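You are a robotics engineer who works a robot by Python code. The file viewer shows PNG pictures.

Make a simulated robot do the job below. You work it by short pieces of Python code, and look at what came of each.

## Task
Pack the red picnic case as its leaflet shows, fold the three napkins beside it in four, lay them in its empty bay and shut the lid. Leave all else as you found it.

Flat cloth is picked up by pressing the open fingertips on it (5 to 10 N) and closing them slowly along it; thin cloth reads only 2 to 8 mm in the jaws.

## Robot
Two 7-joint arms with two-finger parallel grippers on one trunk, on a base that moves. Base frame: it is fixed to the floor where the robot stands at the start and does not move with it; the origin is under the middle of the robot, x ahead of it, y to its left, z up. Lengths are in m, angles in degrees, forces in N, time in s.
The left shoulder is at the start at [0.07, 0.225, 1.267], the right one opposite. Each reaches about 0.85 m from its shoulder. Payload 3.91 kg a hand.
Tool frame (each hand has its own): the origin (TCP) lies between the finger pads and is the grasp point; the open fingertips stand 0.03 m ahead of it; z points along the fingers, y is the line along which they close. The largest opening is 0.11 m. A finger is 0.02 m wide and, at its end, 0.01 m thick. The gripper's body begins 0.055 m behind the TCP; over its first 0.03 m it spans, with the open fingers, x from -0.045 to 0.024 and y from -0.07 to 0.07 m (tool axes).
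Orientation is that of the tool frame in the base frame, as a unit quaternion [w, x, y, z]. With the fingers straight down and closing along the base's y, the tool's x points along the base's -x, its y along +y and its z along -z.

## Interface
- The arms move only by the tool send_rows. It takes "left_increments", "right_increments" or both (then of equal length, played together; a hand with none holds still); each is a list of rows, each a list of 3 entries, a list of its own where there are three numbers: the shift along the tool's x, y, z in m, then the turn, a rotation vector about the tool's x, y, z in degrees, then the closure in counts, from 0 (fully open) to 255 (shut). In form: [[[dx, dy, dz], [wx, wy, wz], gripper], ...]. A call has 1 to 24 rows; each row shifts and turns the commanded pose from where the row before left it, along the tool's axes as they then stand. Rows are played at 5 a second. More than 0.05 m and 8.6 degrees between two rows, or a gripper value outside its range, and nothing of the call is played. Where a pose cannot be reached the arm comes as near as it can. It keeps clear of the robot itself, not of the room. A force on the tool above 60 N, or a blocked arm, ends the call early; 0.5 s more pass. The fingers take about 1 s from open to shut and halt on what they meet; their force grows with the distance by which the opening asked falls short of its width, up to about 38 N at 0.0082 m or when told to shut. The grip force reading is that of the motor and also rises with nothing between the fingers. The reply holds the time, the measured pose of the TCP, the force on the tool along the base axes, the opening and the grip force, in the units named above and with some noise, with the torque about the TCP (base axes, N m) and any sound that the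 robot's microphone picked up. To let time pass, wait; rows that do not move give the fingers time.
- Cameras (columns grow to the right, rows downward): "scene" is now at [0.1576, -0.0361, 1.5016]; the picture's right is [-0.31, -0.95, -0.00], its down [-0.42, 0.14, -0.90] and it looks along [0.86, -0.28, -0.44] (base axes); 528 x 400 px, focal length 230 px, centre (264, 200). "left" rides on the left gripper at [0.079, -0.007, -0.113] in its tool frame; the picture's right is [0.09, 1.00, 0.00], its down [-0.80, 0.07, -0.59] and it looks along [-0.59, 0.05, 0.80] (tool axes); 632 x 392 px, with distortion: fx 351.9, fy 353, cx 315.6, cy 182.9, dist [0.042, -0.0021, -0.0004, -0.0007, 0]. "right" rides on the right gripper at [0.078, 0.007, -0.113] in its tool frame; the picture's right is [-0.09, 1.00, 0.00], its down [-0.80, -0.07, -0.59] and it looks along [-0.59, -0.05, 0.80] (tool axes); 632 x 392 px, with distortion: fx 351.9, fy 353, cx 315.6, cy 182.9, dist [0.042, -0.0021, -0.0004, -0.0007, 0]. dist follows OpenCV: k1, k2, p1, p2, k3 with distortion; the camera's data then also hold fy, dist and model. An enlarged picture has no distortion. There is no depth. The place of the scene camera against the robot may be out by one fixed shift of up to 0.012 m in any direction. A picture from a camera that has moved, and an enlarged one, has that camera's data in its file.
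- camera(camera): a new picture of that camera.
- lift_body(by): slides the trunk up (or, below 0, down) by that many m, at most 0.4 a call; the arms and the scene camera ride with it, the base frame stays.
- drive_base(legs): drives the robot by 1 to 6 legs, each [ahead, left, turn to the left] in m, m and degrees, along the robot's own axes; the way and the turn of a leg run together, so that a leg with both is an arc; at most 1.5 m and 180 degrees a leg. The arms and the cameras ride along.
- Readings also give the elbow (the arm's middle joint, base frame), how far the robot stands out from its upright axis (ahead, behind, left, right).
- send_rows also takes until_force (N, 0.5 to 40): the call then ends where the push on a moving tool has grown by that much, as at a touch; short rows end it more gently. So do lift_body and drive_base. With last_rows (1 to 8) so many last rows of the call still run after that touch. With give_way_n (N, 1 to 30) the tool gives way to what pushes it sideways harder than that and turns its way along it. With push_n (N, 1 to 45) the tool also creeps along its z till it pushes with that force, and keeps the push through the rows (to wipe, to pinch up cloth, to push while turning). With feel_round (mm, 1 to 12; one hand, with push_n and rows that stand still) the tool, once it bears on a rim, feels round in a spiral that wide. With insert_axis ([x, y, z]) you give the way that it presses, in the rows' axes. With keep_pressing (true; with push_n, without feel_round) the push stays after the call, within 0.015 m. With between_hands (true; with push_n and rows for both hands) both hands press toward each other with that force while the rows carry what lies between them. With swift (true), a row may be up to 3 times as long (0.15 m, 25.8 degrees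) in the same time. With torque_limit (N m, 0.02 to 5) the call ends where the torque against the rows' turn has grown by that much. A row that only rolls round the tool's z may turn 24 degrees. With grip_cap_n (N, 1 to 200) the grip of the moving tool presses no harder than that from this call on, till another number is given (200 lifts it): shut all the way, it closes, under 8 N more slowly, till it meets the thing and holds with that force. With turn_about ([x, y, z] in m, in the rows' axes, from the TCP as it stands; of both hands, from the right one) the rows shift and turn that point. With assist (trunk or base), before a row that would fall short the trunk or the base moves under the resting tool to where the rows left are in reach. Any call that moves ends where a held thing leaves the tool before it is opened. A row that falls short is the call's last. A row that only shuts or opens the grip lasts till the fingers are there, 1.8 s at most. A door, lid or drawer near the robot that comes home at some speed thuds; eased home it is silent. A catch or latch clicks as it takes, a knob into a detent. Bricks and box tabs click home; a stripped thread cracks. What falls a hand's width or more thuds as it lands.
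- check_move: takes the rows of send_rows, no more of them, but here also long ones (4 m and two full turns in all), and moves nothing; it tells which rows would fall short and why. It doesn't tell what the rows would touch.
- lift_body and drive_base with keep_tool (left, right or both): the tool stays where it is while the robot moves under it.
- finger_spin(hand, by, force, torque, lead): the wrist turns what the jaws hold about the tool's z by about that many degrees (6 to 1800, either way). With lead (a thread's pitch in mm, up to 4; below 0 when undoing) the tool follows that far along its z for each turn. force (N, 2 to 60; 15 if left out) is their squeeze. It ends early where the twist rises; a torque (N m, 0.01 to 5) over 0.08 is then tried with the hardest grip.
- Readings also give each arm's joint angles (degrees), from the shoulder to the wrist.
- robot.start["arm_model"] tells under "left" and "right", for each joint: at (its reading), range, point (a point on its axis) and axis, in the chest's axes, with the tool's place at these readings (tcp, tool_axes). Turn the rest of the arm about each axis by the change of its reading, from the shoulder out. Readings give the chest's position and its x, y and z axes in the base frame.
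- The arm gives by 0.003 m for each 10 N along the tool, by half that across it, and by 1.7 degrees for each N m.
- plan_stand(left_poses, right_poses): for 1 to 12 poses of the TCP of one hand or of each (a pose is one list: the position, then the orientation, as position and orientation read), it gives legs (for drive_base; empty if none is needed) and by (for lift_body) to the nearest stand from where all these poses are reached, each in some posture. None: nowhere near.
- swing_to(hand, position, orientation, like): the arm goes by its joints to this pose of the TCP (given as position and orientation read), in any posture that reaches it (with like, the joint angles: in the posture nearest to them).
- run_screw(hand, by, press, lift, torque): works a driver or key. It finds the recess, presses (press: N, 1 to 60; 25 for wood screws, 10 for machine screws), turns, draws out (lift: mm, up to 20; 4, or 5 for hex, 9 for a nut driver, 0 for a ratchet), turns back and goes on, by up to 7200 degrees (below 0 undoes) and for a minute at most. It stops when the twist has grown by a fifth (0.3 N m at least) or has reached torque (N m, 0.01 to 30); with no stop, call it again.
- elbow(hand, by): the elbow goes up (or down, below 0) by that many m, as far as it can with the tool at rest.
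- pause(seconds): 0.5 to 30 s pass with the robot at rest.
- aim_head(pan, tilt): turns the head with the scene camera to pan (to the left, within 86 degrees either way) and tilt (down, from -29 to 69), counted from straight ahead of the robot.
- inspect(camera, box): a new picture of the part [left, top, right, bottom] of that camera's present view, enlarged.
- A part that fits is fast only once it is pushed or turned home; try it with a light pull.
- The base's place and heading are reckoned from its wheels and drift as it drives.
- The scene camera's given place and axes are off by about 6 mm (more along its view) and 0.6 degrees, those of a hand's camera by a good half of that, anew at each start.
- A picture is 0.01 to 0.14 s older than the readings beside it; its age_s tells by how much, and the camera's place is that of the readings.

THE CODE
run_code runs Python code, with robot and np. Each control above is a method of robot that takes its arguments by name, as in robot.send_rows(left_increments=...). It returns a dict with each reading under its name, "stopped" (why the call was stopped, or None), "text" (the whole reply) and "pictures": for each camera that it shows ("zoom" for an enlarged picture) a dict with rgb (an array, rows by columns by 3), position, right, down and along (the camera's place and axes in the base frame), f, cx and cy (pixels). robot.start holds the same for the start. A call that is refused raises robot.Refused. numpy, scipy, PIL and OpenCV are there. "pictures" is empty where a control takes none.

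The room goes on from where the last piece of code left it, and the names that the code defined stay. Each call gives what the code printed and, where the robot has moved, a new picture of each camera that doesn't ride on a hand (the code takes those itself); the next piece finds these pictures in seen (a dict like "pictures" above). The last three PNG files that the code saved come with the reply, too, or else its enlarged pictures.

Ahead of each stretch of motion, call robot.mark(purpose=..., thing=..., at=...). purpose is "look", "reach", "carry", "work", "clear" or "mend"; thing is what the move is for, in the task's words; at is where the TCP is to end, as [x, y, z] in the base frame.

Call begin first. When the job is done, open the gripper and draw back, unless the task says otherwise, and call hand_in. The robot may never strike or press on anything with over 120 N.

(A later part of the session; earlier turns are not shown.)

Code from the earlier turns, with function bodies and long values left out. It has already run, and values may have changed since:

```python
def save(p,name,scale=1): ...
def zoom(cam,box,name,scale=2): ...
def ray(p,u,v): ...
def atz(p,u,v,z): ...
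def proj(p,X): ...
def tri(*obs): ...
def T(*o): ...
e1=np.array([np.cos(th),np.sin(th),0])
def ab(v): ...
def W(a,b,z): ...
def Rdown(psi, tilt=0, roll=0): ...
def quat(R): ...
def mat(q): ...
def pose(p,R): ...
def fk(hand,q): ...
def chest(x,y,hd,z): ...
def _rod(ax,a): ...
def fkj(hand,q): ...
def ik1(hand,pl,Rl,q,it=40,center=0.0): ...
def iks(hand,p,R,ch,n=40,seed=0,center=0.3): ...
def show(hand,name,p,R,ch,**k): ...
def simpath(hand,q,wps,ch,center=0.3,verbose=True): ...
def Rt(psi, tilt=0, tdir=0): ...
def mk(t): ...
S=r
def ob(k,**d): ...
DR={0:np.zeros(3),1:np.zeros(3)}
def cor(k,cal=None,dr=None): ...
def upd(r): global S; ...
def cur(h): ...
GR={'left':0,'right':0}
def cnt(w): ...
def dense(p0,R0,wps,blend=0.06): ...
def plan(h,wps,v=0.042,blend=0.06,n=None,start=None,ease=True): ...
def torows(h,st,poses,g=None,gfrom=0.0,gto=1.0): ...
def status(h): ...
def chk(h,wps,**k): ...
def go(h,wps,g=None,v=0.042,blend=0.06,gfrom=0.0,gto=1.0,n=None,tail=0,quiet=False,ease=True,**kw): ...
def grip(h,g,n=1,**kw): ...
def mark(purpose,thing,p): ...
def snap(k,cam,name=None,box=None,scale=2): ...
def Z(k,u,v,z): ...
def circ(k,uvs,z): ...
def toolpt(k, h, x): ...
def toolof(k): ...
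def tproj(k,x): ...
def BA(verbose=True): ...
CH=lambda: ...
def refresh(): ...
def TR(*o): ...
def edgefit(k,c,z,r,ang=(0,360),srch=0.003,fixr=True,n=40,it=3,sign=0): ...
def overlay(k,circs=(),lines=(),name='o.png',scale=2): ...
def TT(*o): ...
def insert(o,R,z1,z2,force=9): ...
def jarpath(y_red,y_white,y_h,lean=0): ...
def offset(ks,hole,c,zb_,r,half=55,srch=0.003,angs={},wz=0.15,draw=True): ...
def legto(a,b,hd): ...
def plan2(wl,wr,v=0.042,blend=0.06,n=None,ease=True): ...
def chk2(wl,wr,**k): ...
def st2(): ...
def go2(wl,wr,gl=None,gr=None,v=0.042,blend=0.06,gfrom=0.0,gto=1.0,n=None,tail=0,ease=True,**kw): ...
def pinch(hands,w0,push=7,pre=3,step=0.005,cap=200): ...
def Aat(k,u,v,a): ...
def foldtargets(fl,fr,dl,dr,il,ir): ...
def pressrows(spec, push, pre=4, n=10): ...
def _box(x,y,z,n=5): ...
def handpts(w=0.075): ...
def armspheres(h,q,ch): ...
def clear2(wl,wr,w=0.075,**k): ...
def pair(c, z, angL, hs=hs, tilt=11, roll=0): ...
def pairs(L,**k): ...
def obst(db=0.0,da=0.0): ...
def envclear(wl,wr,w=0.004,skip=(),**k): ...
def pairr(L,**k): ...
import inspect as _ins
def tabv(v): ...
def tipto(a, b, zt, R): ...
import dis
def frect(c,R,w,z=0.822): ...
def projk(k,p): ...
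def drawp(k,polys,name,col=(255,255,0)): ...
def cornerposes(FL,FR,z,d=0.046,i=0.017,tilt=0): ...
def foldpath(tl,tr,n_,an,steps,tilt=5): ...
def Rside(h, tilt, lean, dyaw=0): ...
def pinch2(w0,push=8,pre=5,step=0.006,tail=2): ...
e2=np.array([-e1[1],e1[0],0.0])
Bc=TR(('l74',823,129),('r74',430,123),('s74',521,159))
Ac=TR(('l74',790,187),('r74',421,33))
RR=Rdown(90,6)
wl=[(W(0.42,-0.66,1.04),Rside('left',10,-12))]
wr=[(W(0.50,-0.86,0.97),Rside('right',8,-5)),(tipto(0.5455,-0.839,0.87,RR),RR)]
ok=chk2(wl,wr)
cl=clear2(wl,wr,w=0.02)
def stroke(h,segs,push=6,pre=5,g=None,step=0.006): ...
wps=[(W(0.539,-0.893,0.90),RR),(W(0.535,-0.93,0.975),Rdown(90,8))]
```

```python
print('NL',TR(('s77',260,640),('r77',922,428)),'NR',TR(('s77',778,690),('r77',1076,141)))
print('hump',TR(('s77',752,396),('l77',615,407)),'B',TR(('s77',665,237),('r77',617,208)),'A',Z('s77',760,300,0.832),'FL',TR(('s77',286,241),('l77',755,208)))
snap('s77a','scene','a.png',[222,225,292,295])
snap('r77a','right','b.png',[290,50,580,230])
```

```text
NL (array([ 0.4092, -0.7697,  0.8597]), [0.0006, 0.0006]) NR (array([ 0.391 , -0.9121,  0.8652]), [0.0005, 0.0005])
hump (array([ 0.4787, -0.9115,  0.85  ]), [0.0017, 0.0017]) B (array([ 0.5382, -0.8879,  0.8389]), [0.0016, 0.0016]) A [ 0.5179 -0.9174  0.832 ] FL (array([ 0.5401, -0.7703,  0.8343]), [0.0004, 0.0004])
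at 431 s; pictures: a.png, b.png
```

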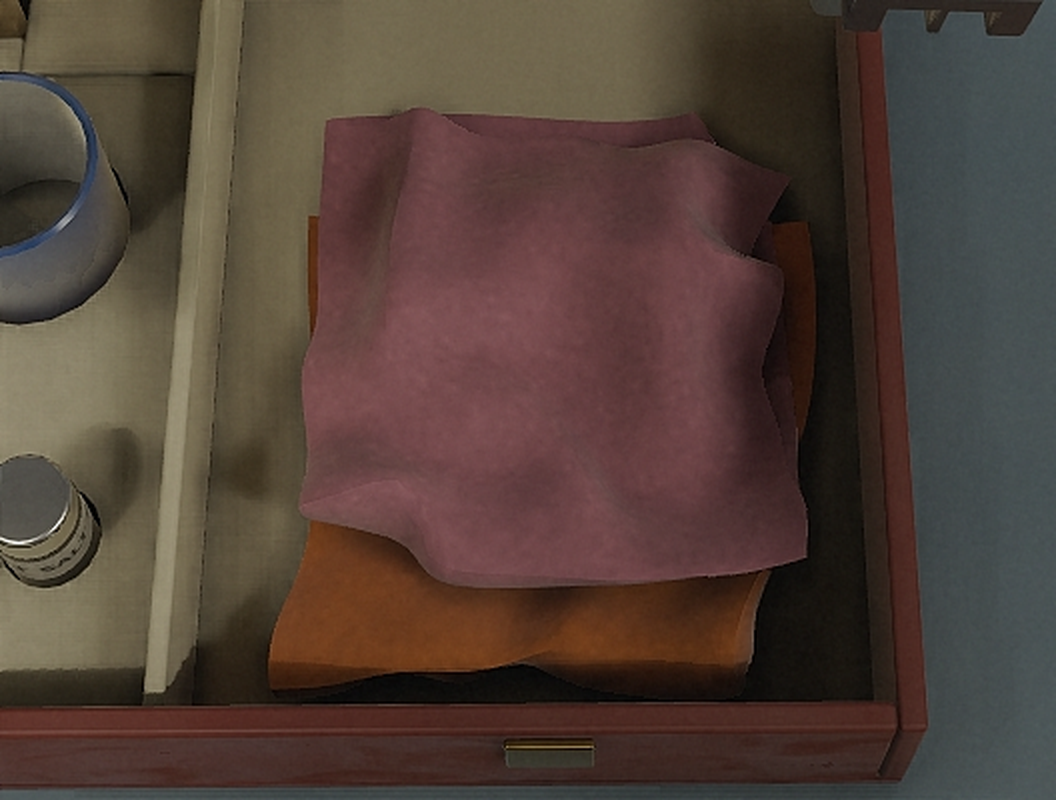

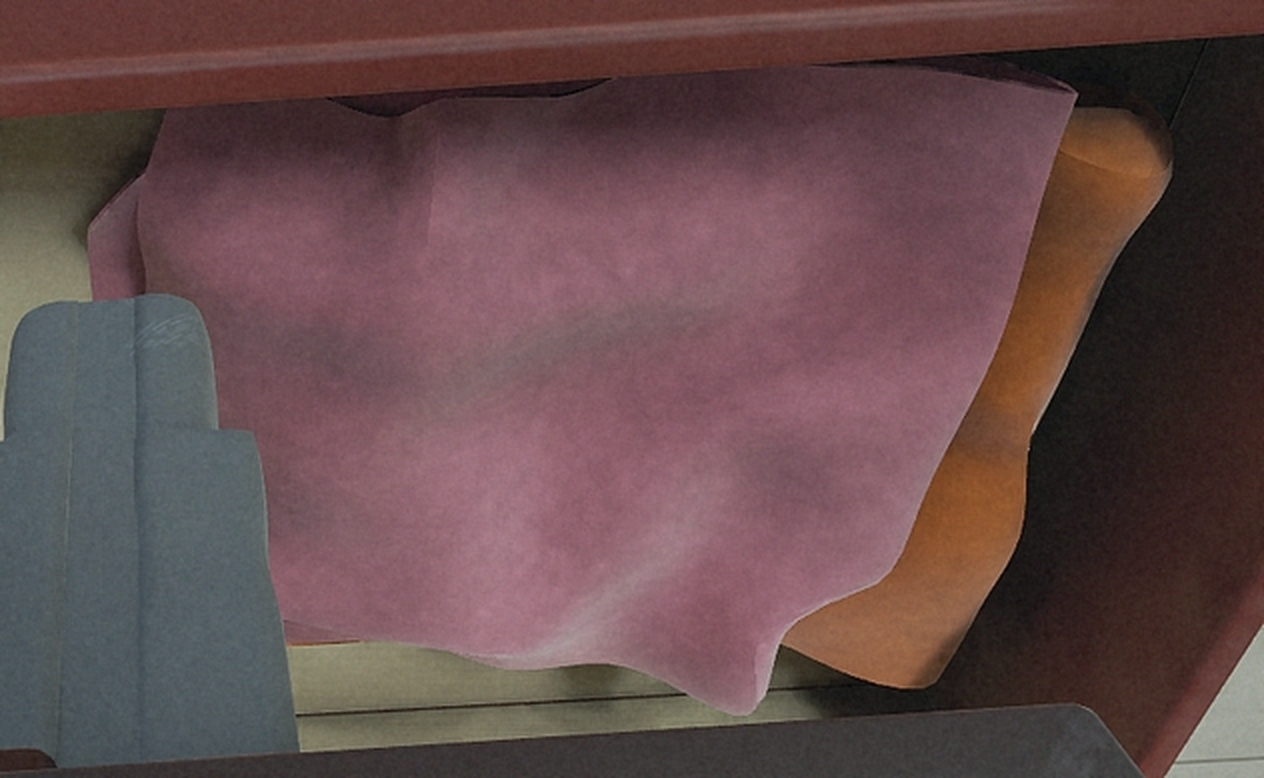

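```python
print('NR',TR(('w4',675,690),('r62',530,318),('l62',738,274),('r50',502,195),('l50',785,85),('r64',90,413)))
print('NR hem fold',TR(('w4',688,555),('r62',440,298),('r50',426,187)))
print('NR top',TR(('w4',585,545),('r62',432,378)))
print('NL lobe end',TR(('w4',420,706),('l62',768,135),('r57',153,245)))
print('NL tip',TR(('l61',1160,380),('l58',972,335),('l62a',1192,455)))
print('mid lobe',TR(('w4',545,712),('l62',748,195),('r57',129,200)))
leg=legto(0.07,-1.125,21.1); print(leg)
mark('reach','white napkin',W(0.66,-1.14,0.87))
r=upd(robot.drive_base(legs=[[round(float(leg[0]),4),round(float(leg[1]),4),round(float(leg[2]),1)]]))
print(r['stopped'],r['robot x, y, heading'],ab(r['chest position']))
REF=6; DR[6]=np.zeros(3); st2()
snap('w6','scene','a.png',[232,155,288,211])
```

```text
NR (array([ 0.6752, -1.156 ,  0.8327]), [0.0014, 0.0006, 0.0016, 0.0019, 0.0009, 0.0054])
NR hem fold (array([ 0.7272, -1.1615,  0.8267]), [0.001, 0.0017, 0.0008])
NR top (array([ 0.721 , -1.1322,  0.8558]), [0.0088, 0.0088])
NL lobe end (array([ 0.6755, -1.0856,  0.8294]), [0.0009, 0.0004, 0.0005])
NL tip (array([ 0.6842, -1.0795,  0.8196]), [0.0004, 0.0003, 0.0008])
mid lobe (array([ 0.6746, -1.1181,  0.8255]), [0.0017, 0.0008, 0.0012])
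[0.005742614502187942, -0.2816474231717036, 0.6000000000000014]
None [0.4844, -1.0198, 21.0] [ 0.0766 -1.1298  1.4426]
l t 433.7 pos [ 0.4204 -0.9436  1.0392] F [0.2, 1.1, 0.6] w 0.0505 gf 0.3 q [-26, -7, -5, 129, 30, -92, -117]
r t 433.7 pos [ 0.5358 -1.2142  0.9706] F [1.3, 0.5, -0.4] w 0.0 gf 29.6 q [61, 27, -88, 81, -68, -18, 46]
at 434 s; pictures: scene, a.png
```

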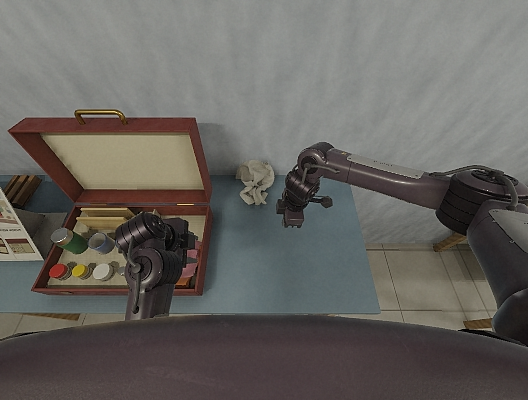

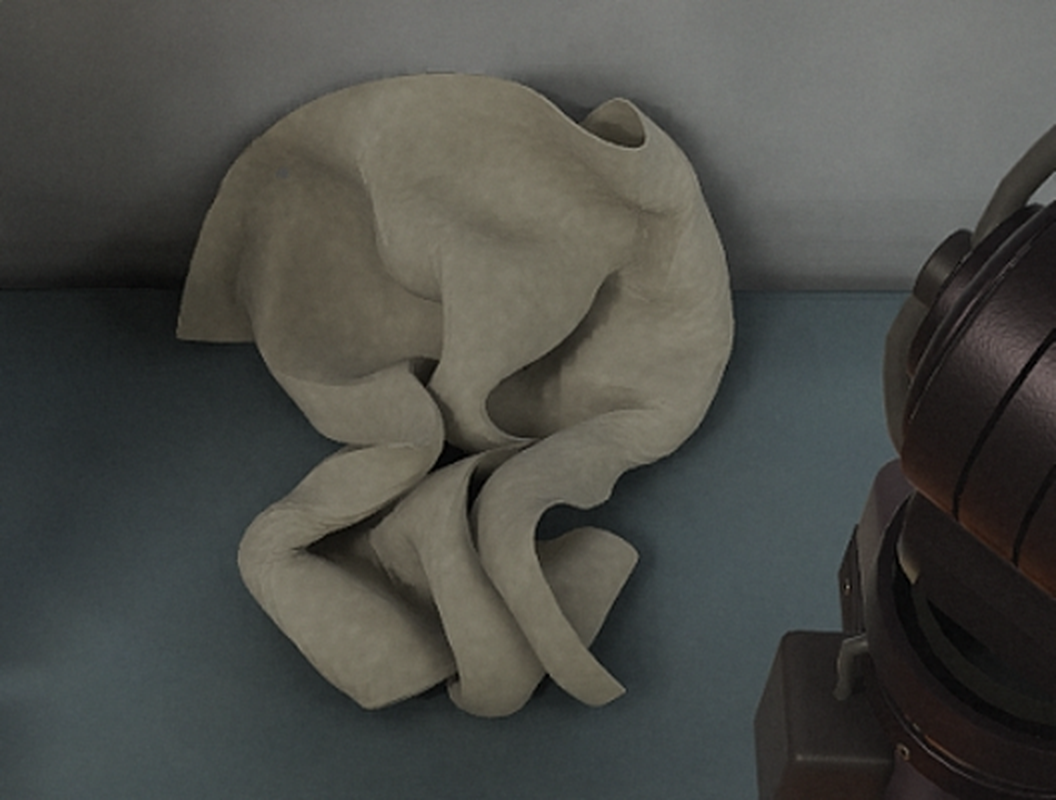

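```python
RR=Rdown(25,30); RL=Rdown(-30,30)
wr=[(tipto(0.645,-1.185,0.885,RR),RR)]
wl=[(W(0.47,-0.99,1.01),Rdown(-62,20)),(tipto(0.575,-1.035,0.92,RL),RL)]
ok=chk2(wl,wr); cl=clear2(wl,wr,w=0.06); ev=envclear(wl,wr,w=0.06)
mark('reach','white napkin',W(0.67,-1.155,0.85))
if ok and cl>0.01 and ev>0.01:
    go2(wl,wr,cnt(0.06),cnt(0.06),gfrom=0.2)
    snap('l78','left','a.png'); snap('r78','right','b.png')
```

```text
check: 12 left hand would fall short: row 6, 7, 8, 9, 10, 11, 12 (row 6: the arm would meet the robot's body; short by 0.018 m and 6.0 degrees; another posture of the arm reaches the last pose; with assist the robot looks for a place from which the rows are in reach)
clearance hand-hand, arm-arm, hand-arm: [0.0757 0.1485 0.1206] at [11 11 11] of 12 {'left': [-8, -21, 5, 95, 2, -61, -43], 'right': [43, 24, -77, 69, -27, -32, 75]}
near: {}
at 434 s; pictures: scene
```

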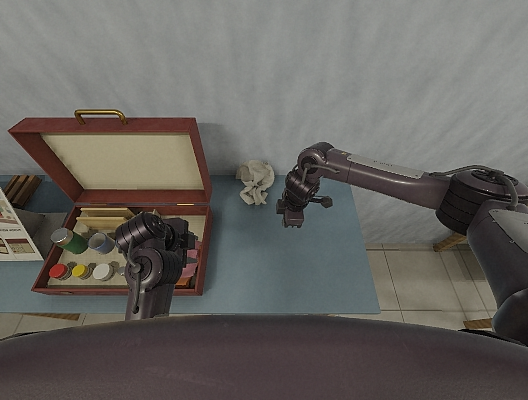

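```python
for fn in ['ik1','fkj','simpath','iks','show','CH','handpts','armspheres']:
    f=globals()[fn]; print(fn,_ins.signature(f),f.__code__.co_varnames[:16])
print(CH())
```

```text
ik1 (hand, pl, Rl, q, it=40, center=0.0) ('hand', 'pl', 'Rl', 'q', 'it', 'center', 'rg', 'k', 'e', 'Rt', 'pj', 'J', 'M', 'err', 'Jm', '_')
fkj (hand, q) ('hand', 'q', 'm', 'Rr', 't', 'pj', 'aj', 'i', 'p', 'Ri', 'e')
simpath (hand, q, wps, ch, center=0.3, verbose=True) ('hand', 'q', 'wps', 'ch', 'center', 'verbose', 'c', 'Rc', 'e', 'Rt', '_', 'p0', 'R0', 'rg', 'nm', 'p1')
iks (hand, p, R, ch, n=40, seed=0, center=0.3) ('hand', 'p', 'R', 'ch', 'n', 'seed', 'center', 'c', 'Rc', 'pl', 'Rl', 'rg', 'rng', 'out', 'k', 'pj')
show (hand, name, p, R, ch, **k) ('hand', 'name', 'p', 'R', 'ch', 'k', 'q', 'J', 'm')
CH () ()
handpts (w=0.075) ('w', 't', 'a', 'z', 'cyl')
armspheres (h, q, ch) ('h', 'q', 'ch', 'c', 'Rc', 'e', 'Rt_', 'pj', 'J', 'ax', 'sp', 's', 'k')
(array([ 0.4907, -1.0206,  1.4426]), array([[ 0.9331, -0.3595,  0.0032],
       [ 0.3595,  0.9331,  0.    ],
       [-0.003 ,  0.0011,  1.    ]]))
at 434 s; pictures: none, as the robot has not moved
```

```python
ins=list(dis.get_instructions(clear2))
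print(' '.join(str(i.argrepr) for i in ins if i.argrepr and i.opname.startswith(('LOAD','STORE')))[:2500])
ins=list(dis.get_instructions(fkj))
print(' '.join(str(i.argrepr) for i in ins if i.argrepr and i.opname.startswith(('LOAD','STORE')))[:1500])
```

```text
plan2 + NULL wl, wr k pl CH + NULL ch, ch c, Rc ('left', 'right') h h, h np array + NULL|self S h '_joint angles' q h len + NULL list + NULL pl values + NULL|self 0 1 N handpts + NULL w HP out range + NULL N i Pp Sp q h h, pl pl, h 1 i cur + NULL h p, R ik1 + NULL h, Rc T p, c Rc T R q, h 14 0.02 ('it', 'center') qn _ qn qn q, h HP, R T p Pp h armspheres + NULL h, q h ch Sp h cKDTree + NULL Pp 'left' query + NULL|self Pp 'right' 0 min + NULL|self d1 min + NULL Sp <code object <genexpr> at 0x7f11787a9370, file "code90", line 26> Sp 'left' d2 min + NULL Pp Sp <code object <genexpr> at 0x7f1177fb43c0, file "code90", line 27> (('left', 'right'), ('right', 'left')) d3 out append + NULL|self d1 d2 d3 np array + NULL|self out out print + NULL 'clearance hand-hand, arm-arm, hand-arm:' out min + NULL|self 0 'at' out argmin + NULL|self 0 'of' N, q h h, h np round + NULL|self q, h astype + NULL|self int tolist + NULL|self h out min + NULL|self h h
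MD hand m np eye + NULL|self 3 Rr np zeros + NULL|self 3 t pj aj range + NULL 7 i m 'pt' i p, pj append + NULL|self Rr, p t aj append + NULL|self Rr, m 'ax' i _rod + NULL m 'ax' i np radians + NULL|self q, i m 'at' i Ri, Rr p, Ri p t t, Rr Ri Rr Rr, m 'tcp' t e np array + NULL|self pj pj np array + NULL|self aj aj e, Rr m 'R' pj np vstack + NULL|self np cross + NULL|self aj, e pj T 0.3 aj T
at 434 s; pictures: none, as the robot has not moved
```

```python
def swingsim(h,p,R,seed,n=12,w=0.05):
    c,Rc=CH(); q0=np.array(S[h+'_joint angles'],float)
    out=ik1(h,Rc.T@(p-c),Rc.T@R,np.array(seed,float),it=80,center=0.05); q1=out[0]
    print('target q',np.round(q1),out[1:])
    HP=handpts(w)
    for s in np.linspace(0,1,n):
        q=q0+(q1-q0)*s; e_,Rt_,pj,J=fkj(h,q); pw=c+Rc@e_; Rw=Rc@Rt_
        pts=np.array([ab(x) for x in (HP@Rw.T+pw)])
        print(round(s,2),ab(pw),'z',tabv(Rw[:,2]).round(2),'min z %.3f max a %.3f min b %.3f'%(pts[:,2].min(),pts[:,0].max(),pts[:,1].min()),'elbow',ab(c+Rc@pj[3]))
    return q1
pL=tipto(0.55,-1.035,0.95,RL)
q1=swingsim('left',pL,RL,[45,25,-80,95,-40,-40,100])
```

```text
target q [ 41.  47. -78. 103. -32. -39.  82.] (array([[ 0.0659,  0.1574,  0.0001],
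       [ 0.0659,  0.2274, -0.    ],
       [ 0.1062,  0.2931, -0.0466],
       [ 0.2128,  0.4329, -0.1631],
       [ 0.3697,  0.212 , -0.2537],
       [ 0.3772,  0.1543, -0.3011],
       [ 0.4013,  0.1408, -0.3486]]),)
0.0 [ 0.4179 -0.9416  1.0404] z [ 0.21 -0.17 -0.96] min z 1.001 max a 0.468 min b -0.976 elbow [ 0.0324 -0.9414  1.1666]
0.09 [ 0.4681 -0.9729  1.0616] z [ 0.33 -0.14 -0.93] min z 1.018 max a 0.519 min b -1.010 elbow [ 0.0615 -0.9184  1.1543]
0.18 [ 0.5076 -1.0086  1.084 ] z [ 0.45 -0.14 -0.88] min z 1.037 max a 0.560 min b -1.047 elbow [ 0.0921 -0.8953  1.1468]
0.27 [ 0.5355 -1.0464  1.1035] z [ 0.55 -0.16 -0.82] min z 1.055 max a 0.589 min b -1.084 elbow [ 0.1234 -0.8721  1.1444]
0.36 [ 0.552  -1.083   1.1163] z [ 0.62 -0.2  -0.76] min z 1.067 max a 0.605 min b -1.118 elbow [ 0.1543 -0.849   1.147 ]
0.45 [ 0.559  -1.1146  1.1196] z [ 0.66 -0.26 -0.71] min z 1.071 max a 0.612 min b -1.149 elbow [ 0.1841 -0.8261  1.1546]
0.55 [ 0.5591 -1.1372  1.112 ] z [ 0.67 -0.31 -0.68] min z 1.065 max a 0.612 min b -1.176 elbow [ 0.2119 -0.8034  1.1669]
0.64 [ 0.5553 -1.1474  1.0939] z [ 0.65 -0.35 -0.67] min z 1.050 max a 0.608 min b -1.189 elbow [ 0.2367 -0.7812  1.1835]
0.73 [ 0.5501 -1.1423  1.0675] z [ 0.61 -0.37 -0.7 ] min z 1.026 max a 0.603 min b -1.187 elbow [ 0.258  -0.7596  1.2038]
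0.82 [ 0.5452 -1.1204  1.0362] z [ 0.56 -0.36 -0.74] min z 0.999 max a 0.597 min b -1.167 elbow [ 0.275  -0.7386  1.227 ]
0.91 [ 0.5412 -1.0817  1.0043] z [ 0.5  -0.32 -0.8 ] min z 0.970 max a 0.589 min b -1.130 elbow [ 0.2873 -0.7186  1.2525]
1.0 [ 0.537  -1.0275  0.976 ] z [ 0.43 -0.25 -0.87] min z 0.945 max a 0.579 min b -1.078 elbow [ 0.2944 -0.6996  1.2793]
at 434 s; pictures: none, as the robot has not moved
```

```python
wr=[(tipto(0.645,-1.185,0.885,RR),RR)]
wl=[(W(0.52,-1.0,1.0),Rside('left',12,-35))]
ok=chk2(wl,wr); cl=clear2(wl,wr,w=0.06); ev=envclear(wl,wr,w=0.06)
mark('reach','white napkin',W(0.67,-1.155,0.85))
if ok and cl>0.01 and ev>0.01:
    go2(wl,wr,cnt(0.06),cnt(0.06),gfrom=0.2)
    r=upd(robot.elbow(hand='left',by=0.17)); print(r['stopped'],ab(r['left_elbow'])); st2()
    snap('l78','left','a.png'); snap('r78','right','b.png')
```

```text
check: 12 left hand would fall short: row 2, 3, 4, 5, 6, 7, 8, 9, 10, 11, 12 (row 2: the arm would meet the robot's body; short by 0.01 m and 2.0 degrees; another posture of the arm reaches the last pose; with assist the robot looks for a place from which the rows are in reach)
clearance hand-hand, arm-arm, hand-arm: [0.1338 0.1914 0.1578] at [11 11 11] of 12 {'left': [-23, -18, -2, 113, 3, -56, -99], 'right': [43, 24, -77, 69, -27, -32, 75]}
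near: {}
at 434 s; pictures: scene
```

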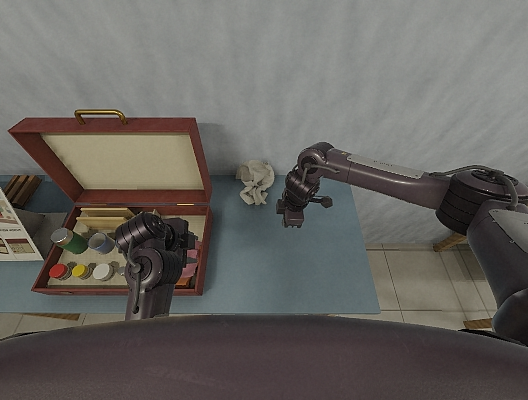

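```python
for p,tl_,ln in [((0.50,-0.94,1.02),12,-35),((0.52,-0.945,1.02),16,-35),((0.52,-0.96,1.01),22,-35),((0.50,-0.98,1.01),28,-30)]:
    wl=[(W(*p),Rside('left',tl_,ln))]
    print(p,tl_,ln); chk2(wl,wr); clear2(wl,wr,w=0.06); envclear(wl,wr,w=0.06)
```

```text
(0.5, -0.94, 1.02) 12 -35
check: 12 left hand would fall short: row 4, 5, 6, 7, 8, 9, 10, 11, 12 (row 4: the arm would meet the robot's body; short by 0.008 m and 2.0 degrees; another posture of the arm reaches the last pose; with assist the robot looks for a place from which the rows are in reach)
clearance hand-hand, arm-arm, hand-arm: [0.1987 0.2489 0.2209] at [11  0 11] of 12 {'left': [-24, -18, 12, 120, -22, -60, -85], 'right': [43, 24, -77, 69, -27, -32, 75]}
near: {}
(0.52, -0.945, 1.02) 16 -35
check: 12 left hand would fall short: row 4, 5, 6, 7, 8, 9, 10, 11, 12 (row 4: the arm would meet the robot's body; short by 0.01 m and 2.0 degrees; another posture of the arm reaches the last pose; with assist the robot looks for a place from which the rows are in reach)
clearance hand-hand, arm-arm, hand-arm: [0.1898 0.2488 0.216 ] at [11  0 11] of 12 {'left': [-19, -14, 15, 116, -33, -60, -71], 'right': [43, 24, -77, 69, -27, -32, 75]}
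near: {}
(0.52, -0.96, 1.01) 22 -35
check: 12 left hand would fall short: row 3, 4, 5, 6, 7, 8, 9, 10, 11, 12 (row 3: the arm would meet the robot's body; short by 0.01 m and 2.0 degrees; another posture of the arm reaches the last pose; with assist the robot looks for a place from which the rows are in reach)
clearance hand-hand, arm-arm, hand-arm: [0.1735 0.2488 0.2065] at [11  0 11] of 12 {'left': [-18, -10, 15, 113, -43, -54, -57], 'right': [43, 24, -77, 69, -27, -32, 75]}
near: {}
(0.5, -0.98, 1.01) 28 -30
check: 12 left hand would fall short: row 4, 5, 6, 7, 8, 9, 10, 11, 12 (row 4: the arm would meet the robot's body; short by 0.009 m and 2.0 degrees; another posture of the arm reaches the last pose; with assist the robot looks for a place from which the rows are in reach)
clearance hand-hand, arm-arm, hand-arm: [0.157  0.2437 0.1982] at [11 11 11] of 12 {'left': [-20, -23, 0, 124, 46, -85, -144], 'right': [43, 24, -77, 69, -27, -32, 75]}
near: {}
at 434 s; pictures: scene
```

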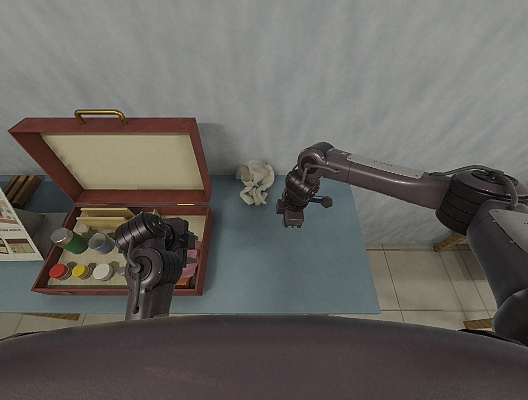

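```python
wr=[(tipto(0.645,-1.18,0.885,RR),RR)]
r=chk('right',wr)
mark('reach','white napkin',W(0.67,-1.155,0.85))
if 'every row' in r['text']:
    go('right',wr,g=cnt(0.06),gfrom=0.2)
    snap('r78','right','b.png'); snap('r78a','right','c.png',[220,0,440,136])
```

```text
check: 12 every row is in reach
right t 436.7 pos [ 0.6312 -1.1856  0.9111] F [0.5, -0.7, 0.1] w 0.0603 gf 0.0 q [43.3, 24.1, -77.4, 69.9, -27.3, -33.2, 75.8] E [ 0.334 -1.461  1.241] stop None
    ["right joints allow a turn about the tool's z of: [180.0, -310.0]"]
    err mm [-0.2  0.7  0.1] deg 0.11
at 437 s; pictures: scene, b.png, c.png
```

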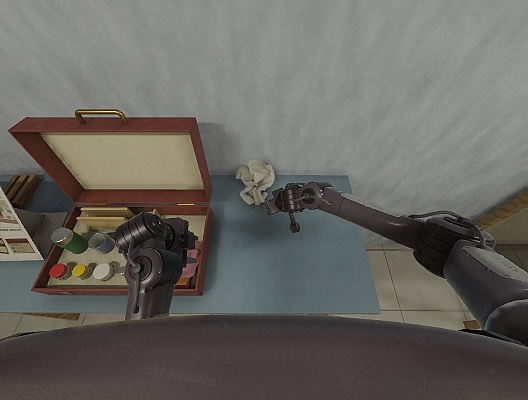

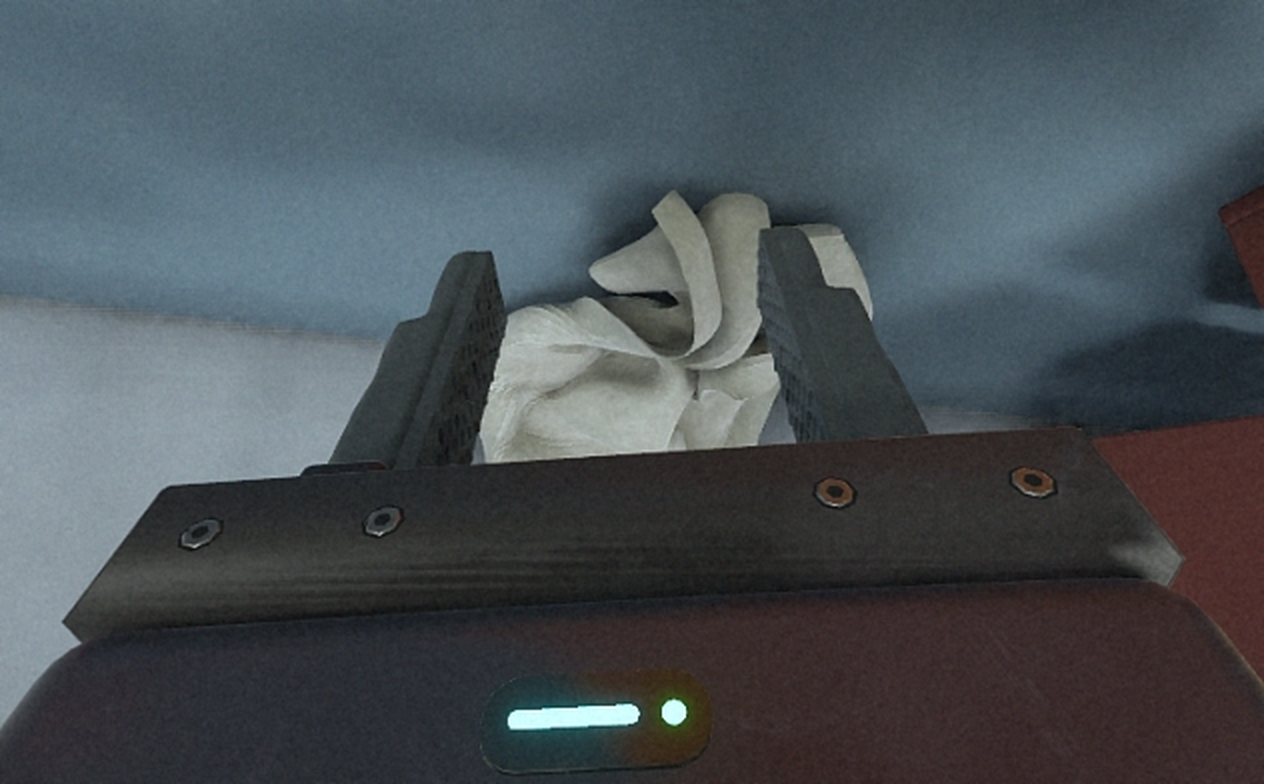

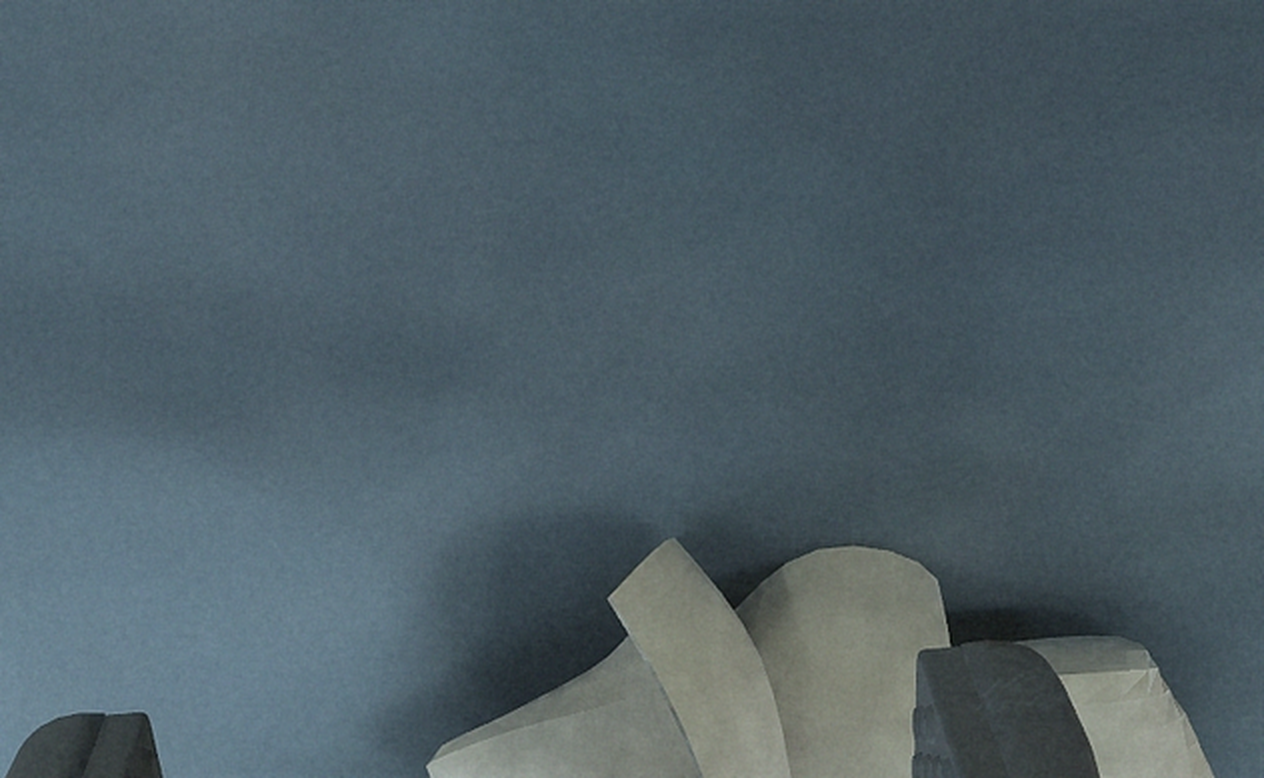

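```python
snap('r78b','right','a.png',[270,85,430,184]); snap('s78','scene','b.png',[236,176,280,209])
print('corner',TR(('r78',652,210),('w6',625,690)),'low',TR(('r78',673,190),('w6',600,706)),'right lobe',TR(('r78',590,270),('w6',638,555)))
print(Z('r78',673,190,0.821),Z('w6',600,706,0.821))
```

```text
corner (array([ 0.677 , -1.1566,  0.8373]), [0.001, 0.001]) low (array([ 0.6769, -1.1493,  0.8284]), [0.0004, 0.0004]) right lobe (array([ 0.7259, -1.1615,  0.831 ]), [0.0007, 0.0007])
[ 0.6859 -1.1452  0.821 ] [ 0.681  -1.1491  0.821 ]
at 437 s; pictures: a.png, b.png
```

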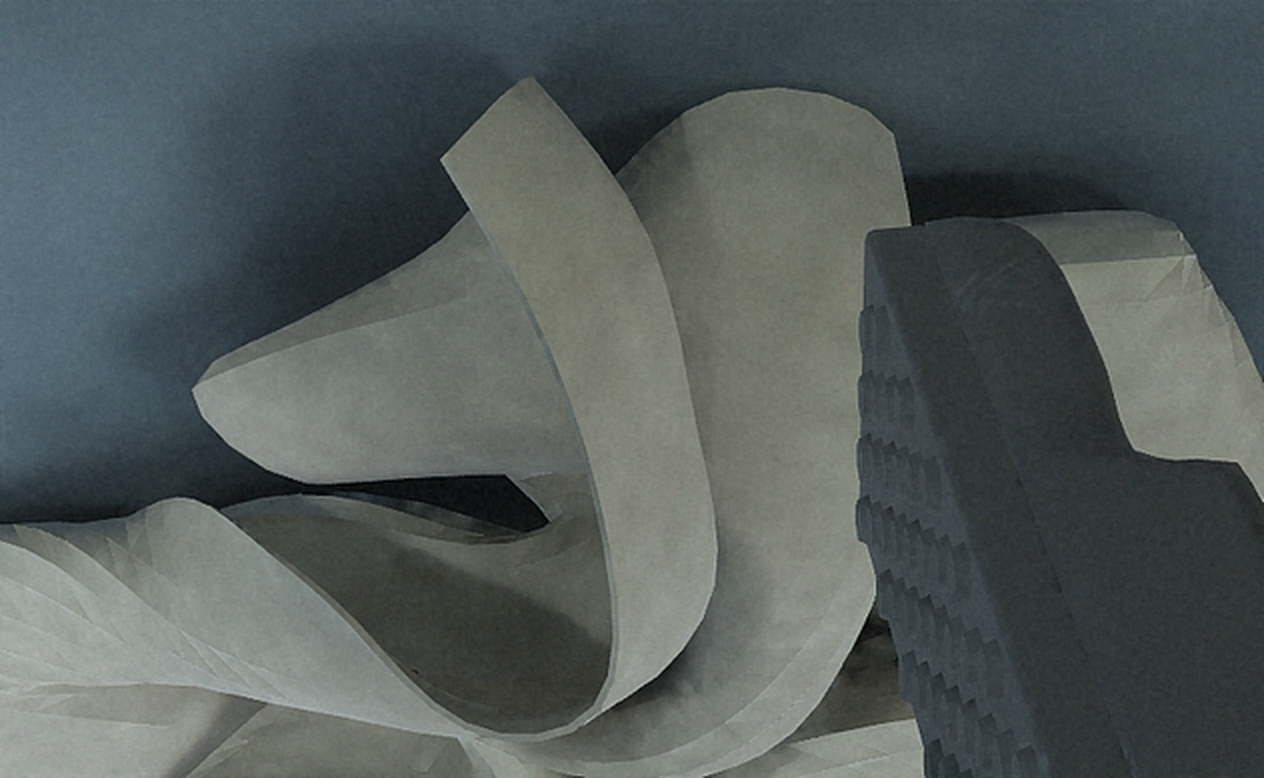

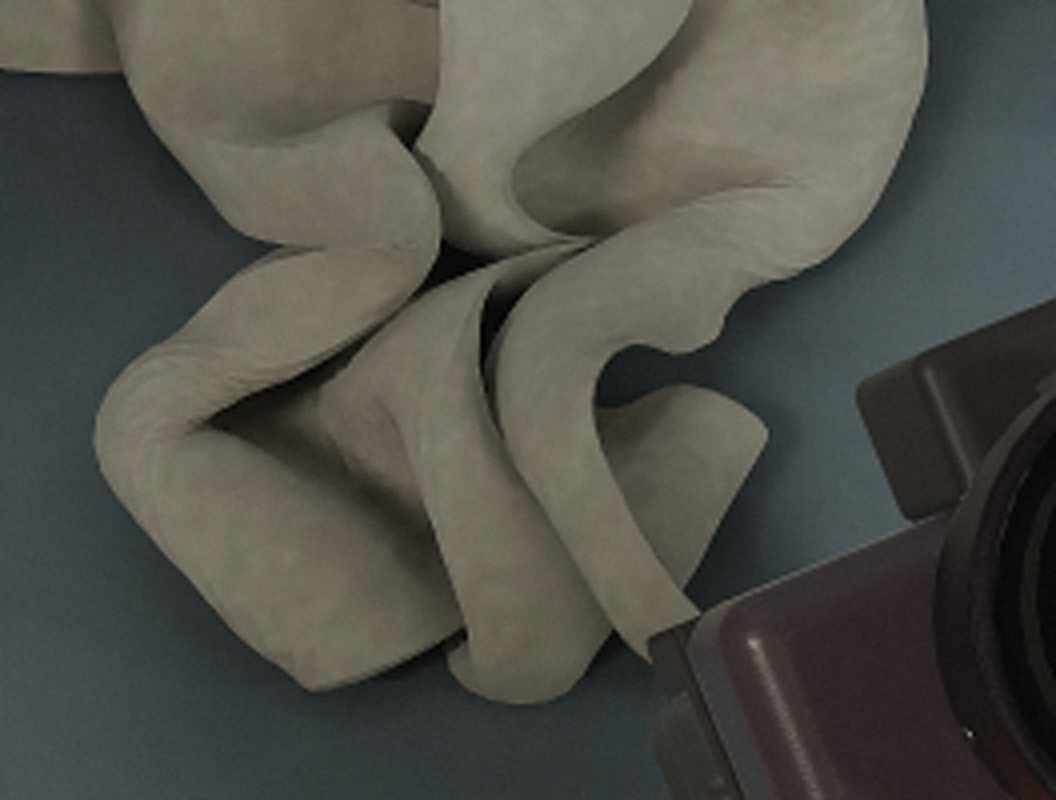

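```python
RR=Rdown(27,30)
tip=np.array([0.6895,-1.1535]); 
pre=tipto(*tip,0.8245,RR)-0.035*RR[:,2]
wr=[(pre,RR),(tipto(*tip,0.8245,RR),RR)]
r=chk('right',wr)
if 'every row' in r['text']:
    go('right',wr,g=cnt(0.03),gto=0.5,n=7)
    snap('r79','right','a.png',[230,60,410,171]); snap('s79','scene','b.png',[236,176,290,217])
```

```text
check: 2 every row is in reach
right t 438.5 pos [ 0.6757 -1.1599  0.8512] F [-0.7, -1.4, 2.2] w 0.0307 gf 0.2 q [45.3, 5.0, -79.1, 35.2, -21.8, -18.1, 65.8] E [ 0.355 -1.363  1.234] stop None
    ["right joints allow a turn about the tool's z of: [150.0, -300.0]"]
    err mm [-0.5  0.4  0.7] deg 0.35
at 438 s; pictures: scene, a.png, b.png
```

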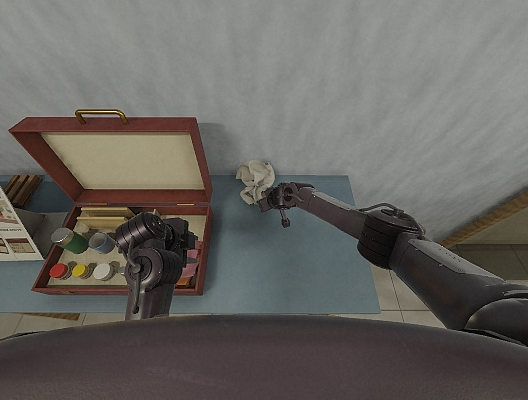

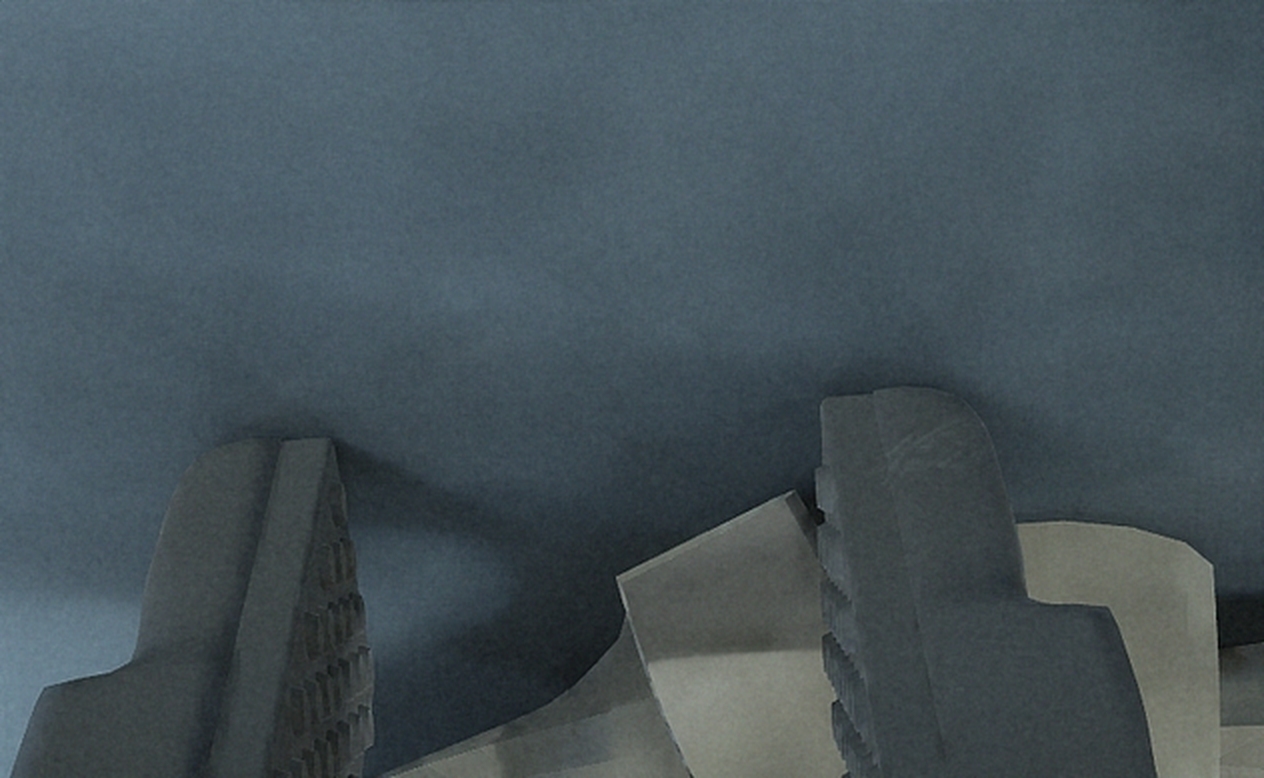

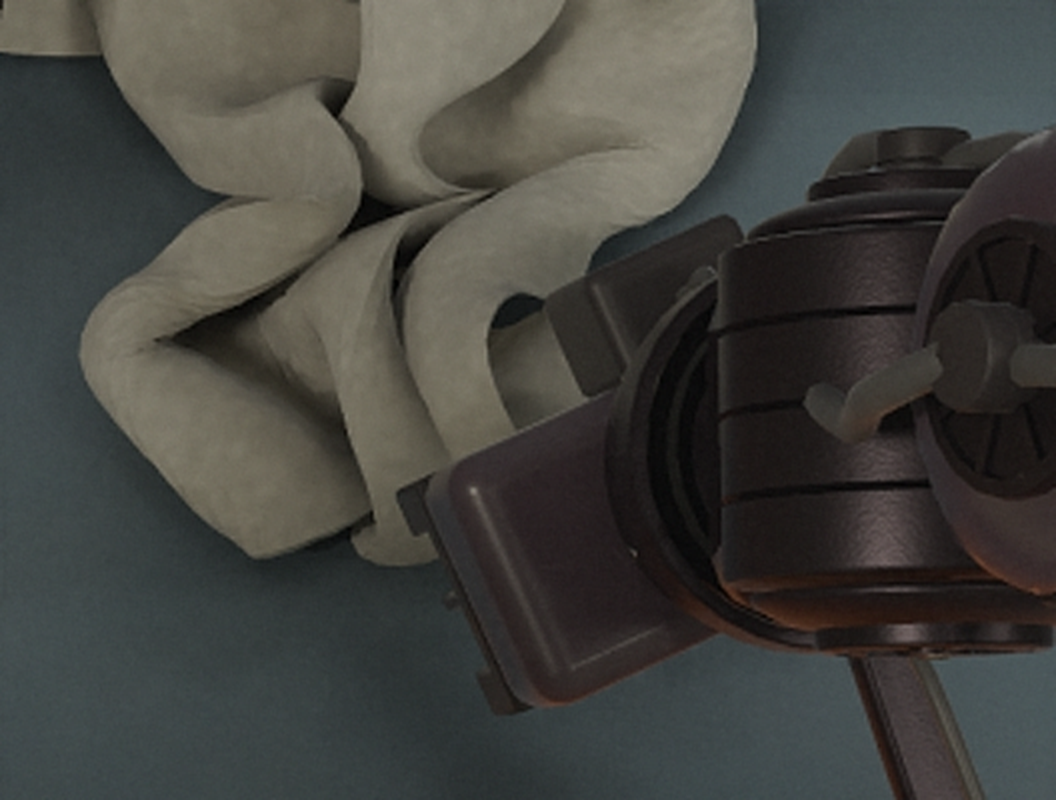

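```python
mark('work','white napkin',W(0.56,-1.29,0.88))
p,R=cur('right')
go('right',[(p+0.002*R[:,1]*np.sign(tabv(R[:,1])[1]),R)],g=255,n=4,tail=1)
wr=[(W(0.655,-1.175,0.875),Rdown(35,27))]
go('right',wr,g=255,n=4)
snap('r80','right','a.png'); snap('s80','scene','b.png',[226,155,306,216])
```

```text
right t 445.0 pos [ 0.6751 -1.158   0.8513] F [-1.6, -2.3, 4.6] w 0.0016 gf 23.7 q [45.3, 4.7, -79.1, 35.0, -22.1, -18.4, 65.9] E [ 0.356 -1.362  1.234] stop None
    ["right joints allow a turn about the tool's z of: [150.0, -300.0]"]
    err mm [0.4 0.1 0.1] deg 0.2
right t 446.2 pos [ 0.6556 -1.1753  0.8738] F [0.1, -0.4, 0.3] w 0.0016 gf 23.7 q [47.3, 14.1, -81.1, 49.4, -29.6, -19.6, 66.7] E [ 0.358 -1.411  1.245] stop None
    ["right joints allow a turn about the tool's z of: [180.0, -290.0]"]
    err mm [ 0.6 -0.3 -1.2] deg 0.35
at 446 s; pictures: scene, a.png, b.png
```

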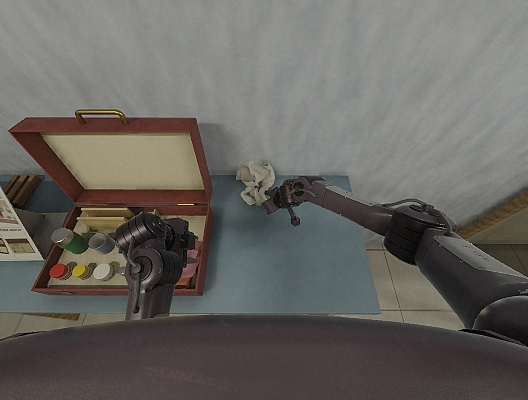

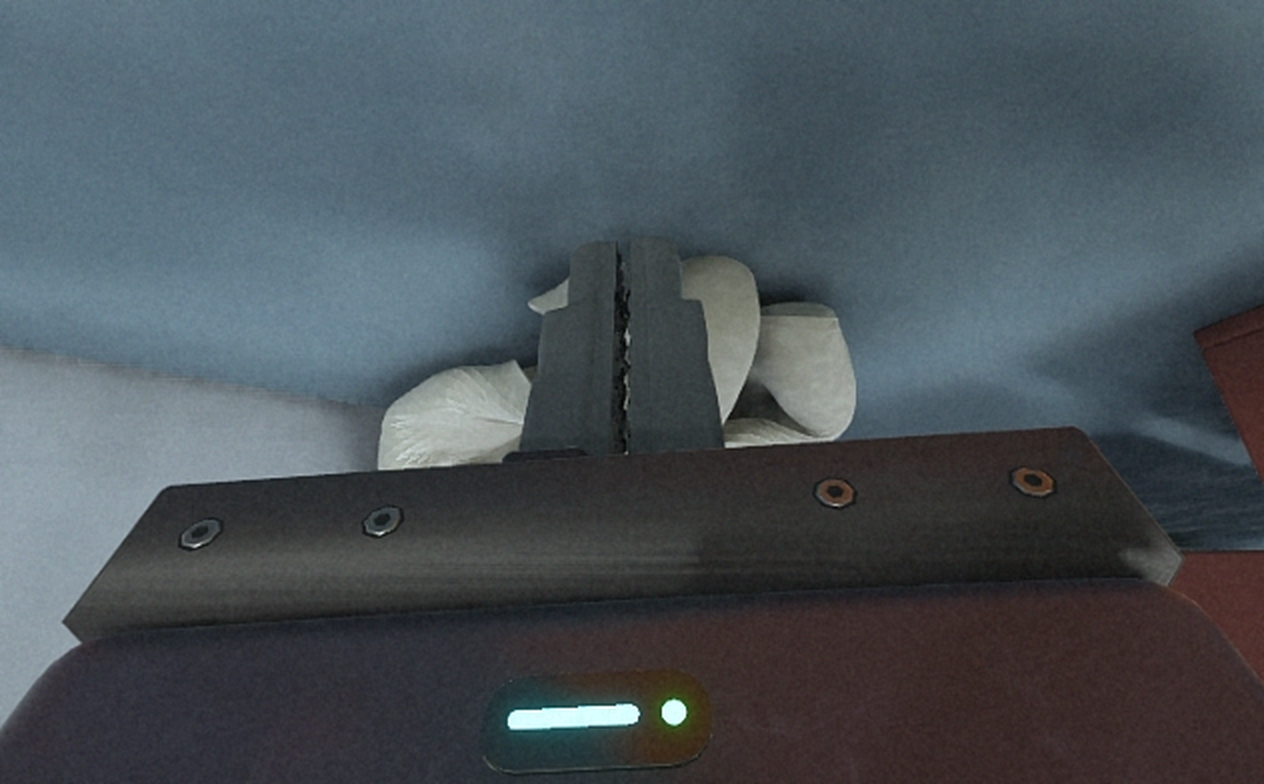

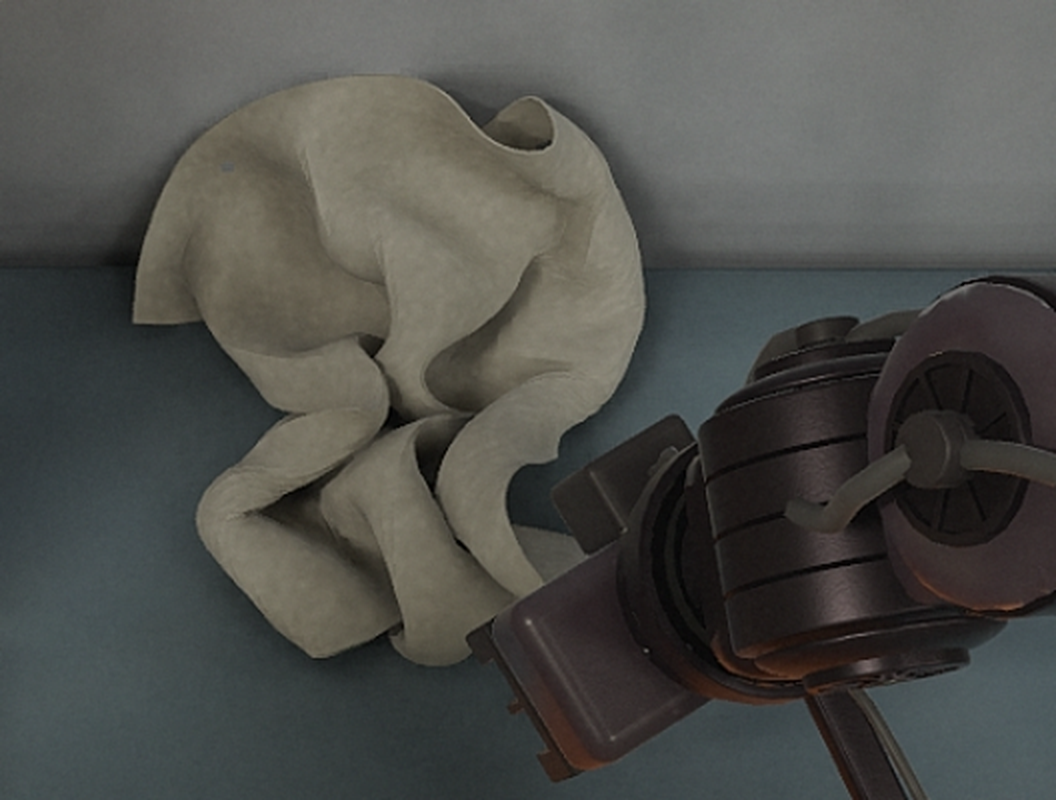

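```python
wr=[(W(0.56,-1.30,0.885),Rdown(62,22))]
r=chk('right',wr)
if 'every row' in r['text']:
    go('right',wr,g=255,v=0.028)
    snap('r81','right','a.png'); snap('s81','scene','b.png',[226,155,336,238])
```

```text
check: 6 every row is in reach
right t 448.4 pos [ 0.5598 -1.3005  0.8862] F [1.7, -0.6, 0.9] w 0.0016 gf 23.6 q [49.3, 40.6, -88.2, 74.4, -38.3, -7.8, 49.4] E [ 0.321 -1.536  1.286] stop None
    ["right joints allow a turn about the tool's z of: [220.0, -250.0]"]
    err mm [-0.2 -0.5  1.2] deg 0.38
at 449 s; pictures: scene, a.png, b.png
```

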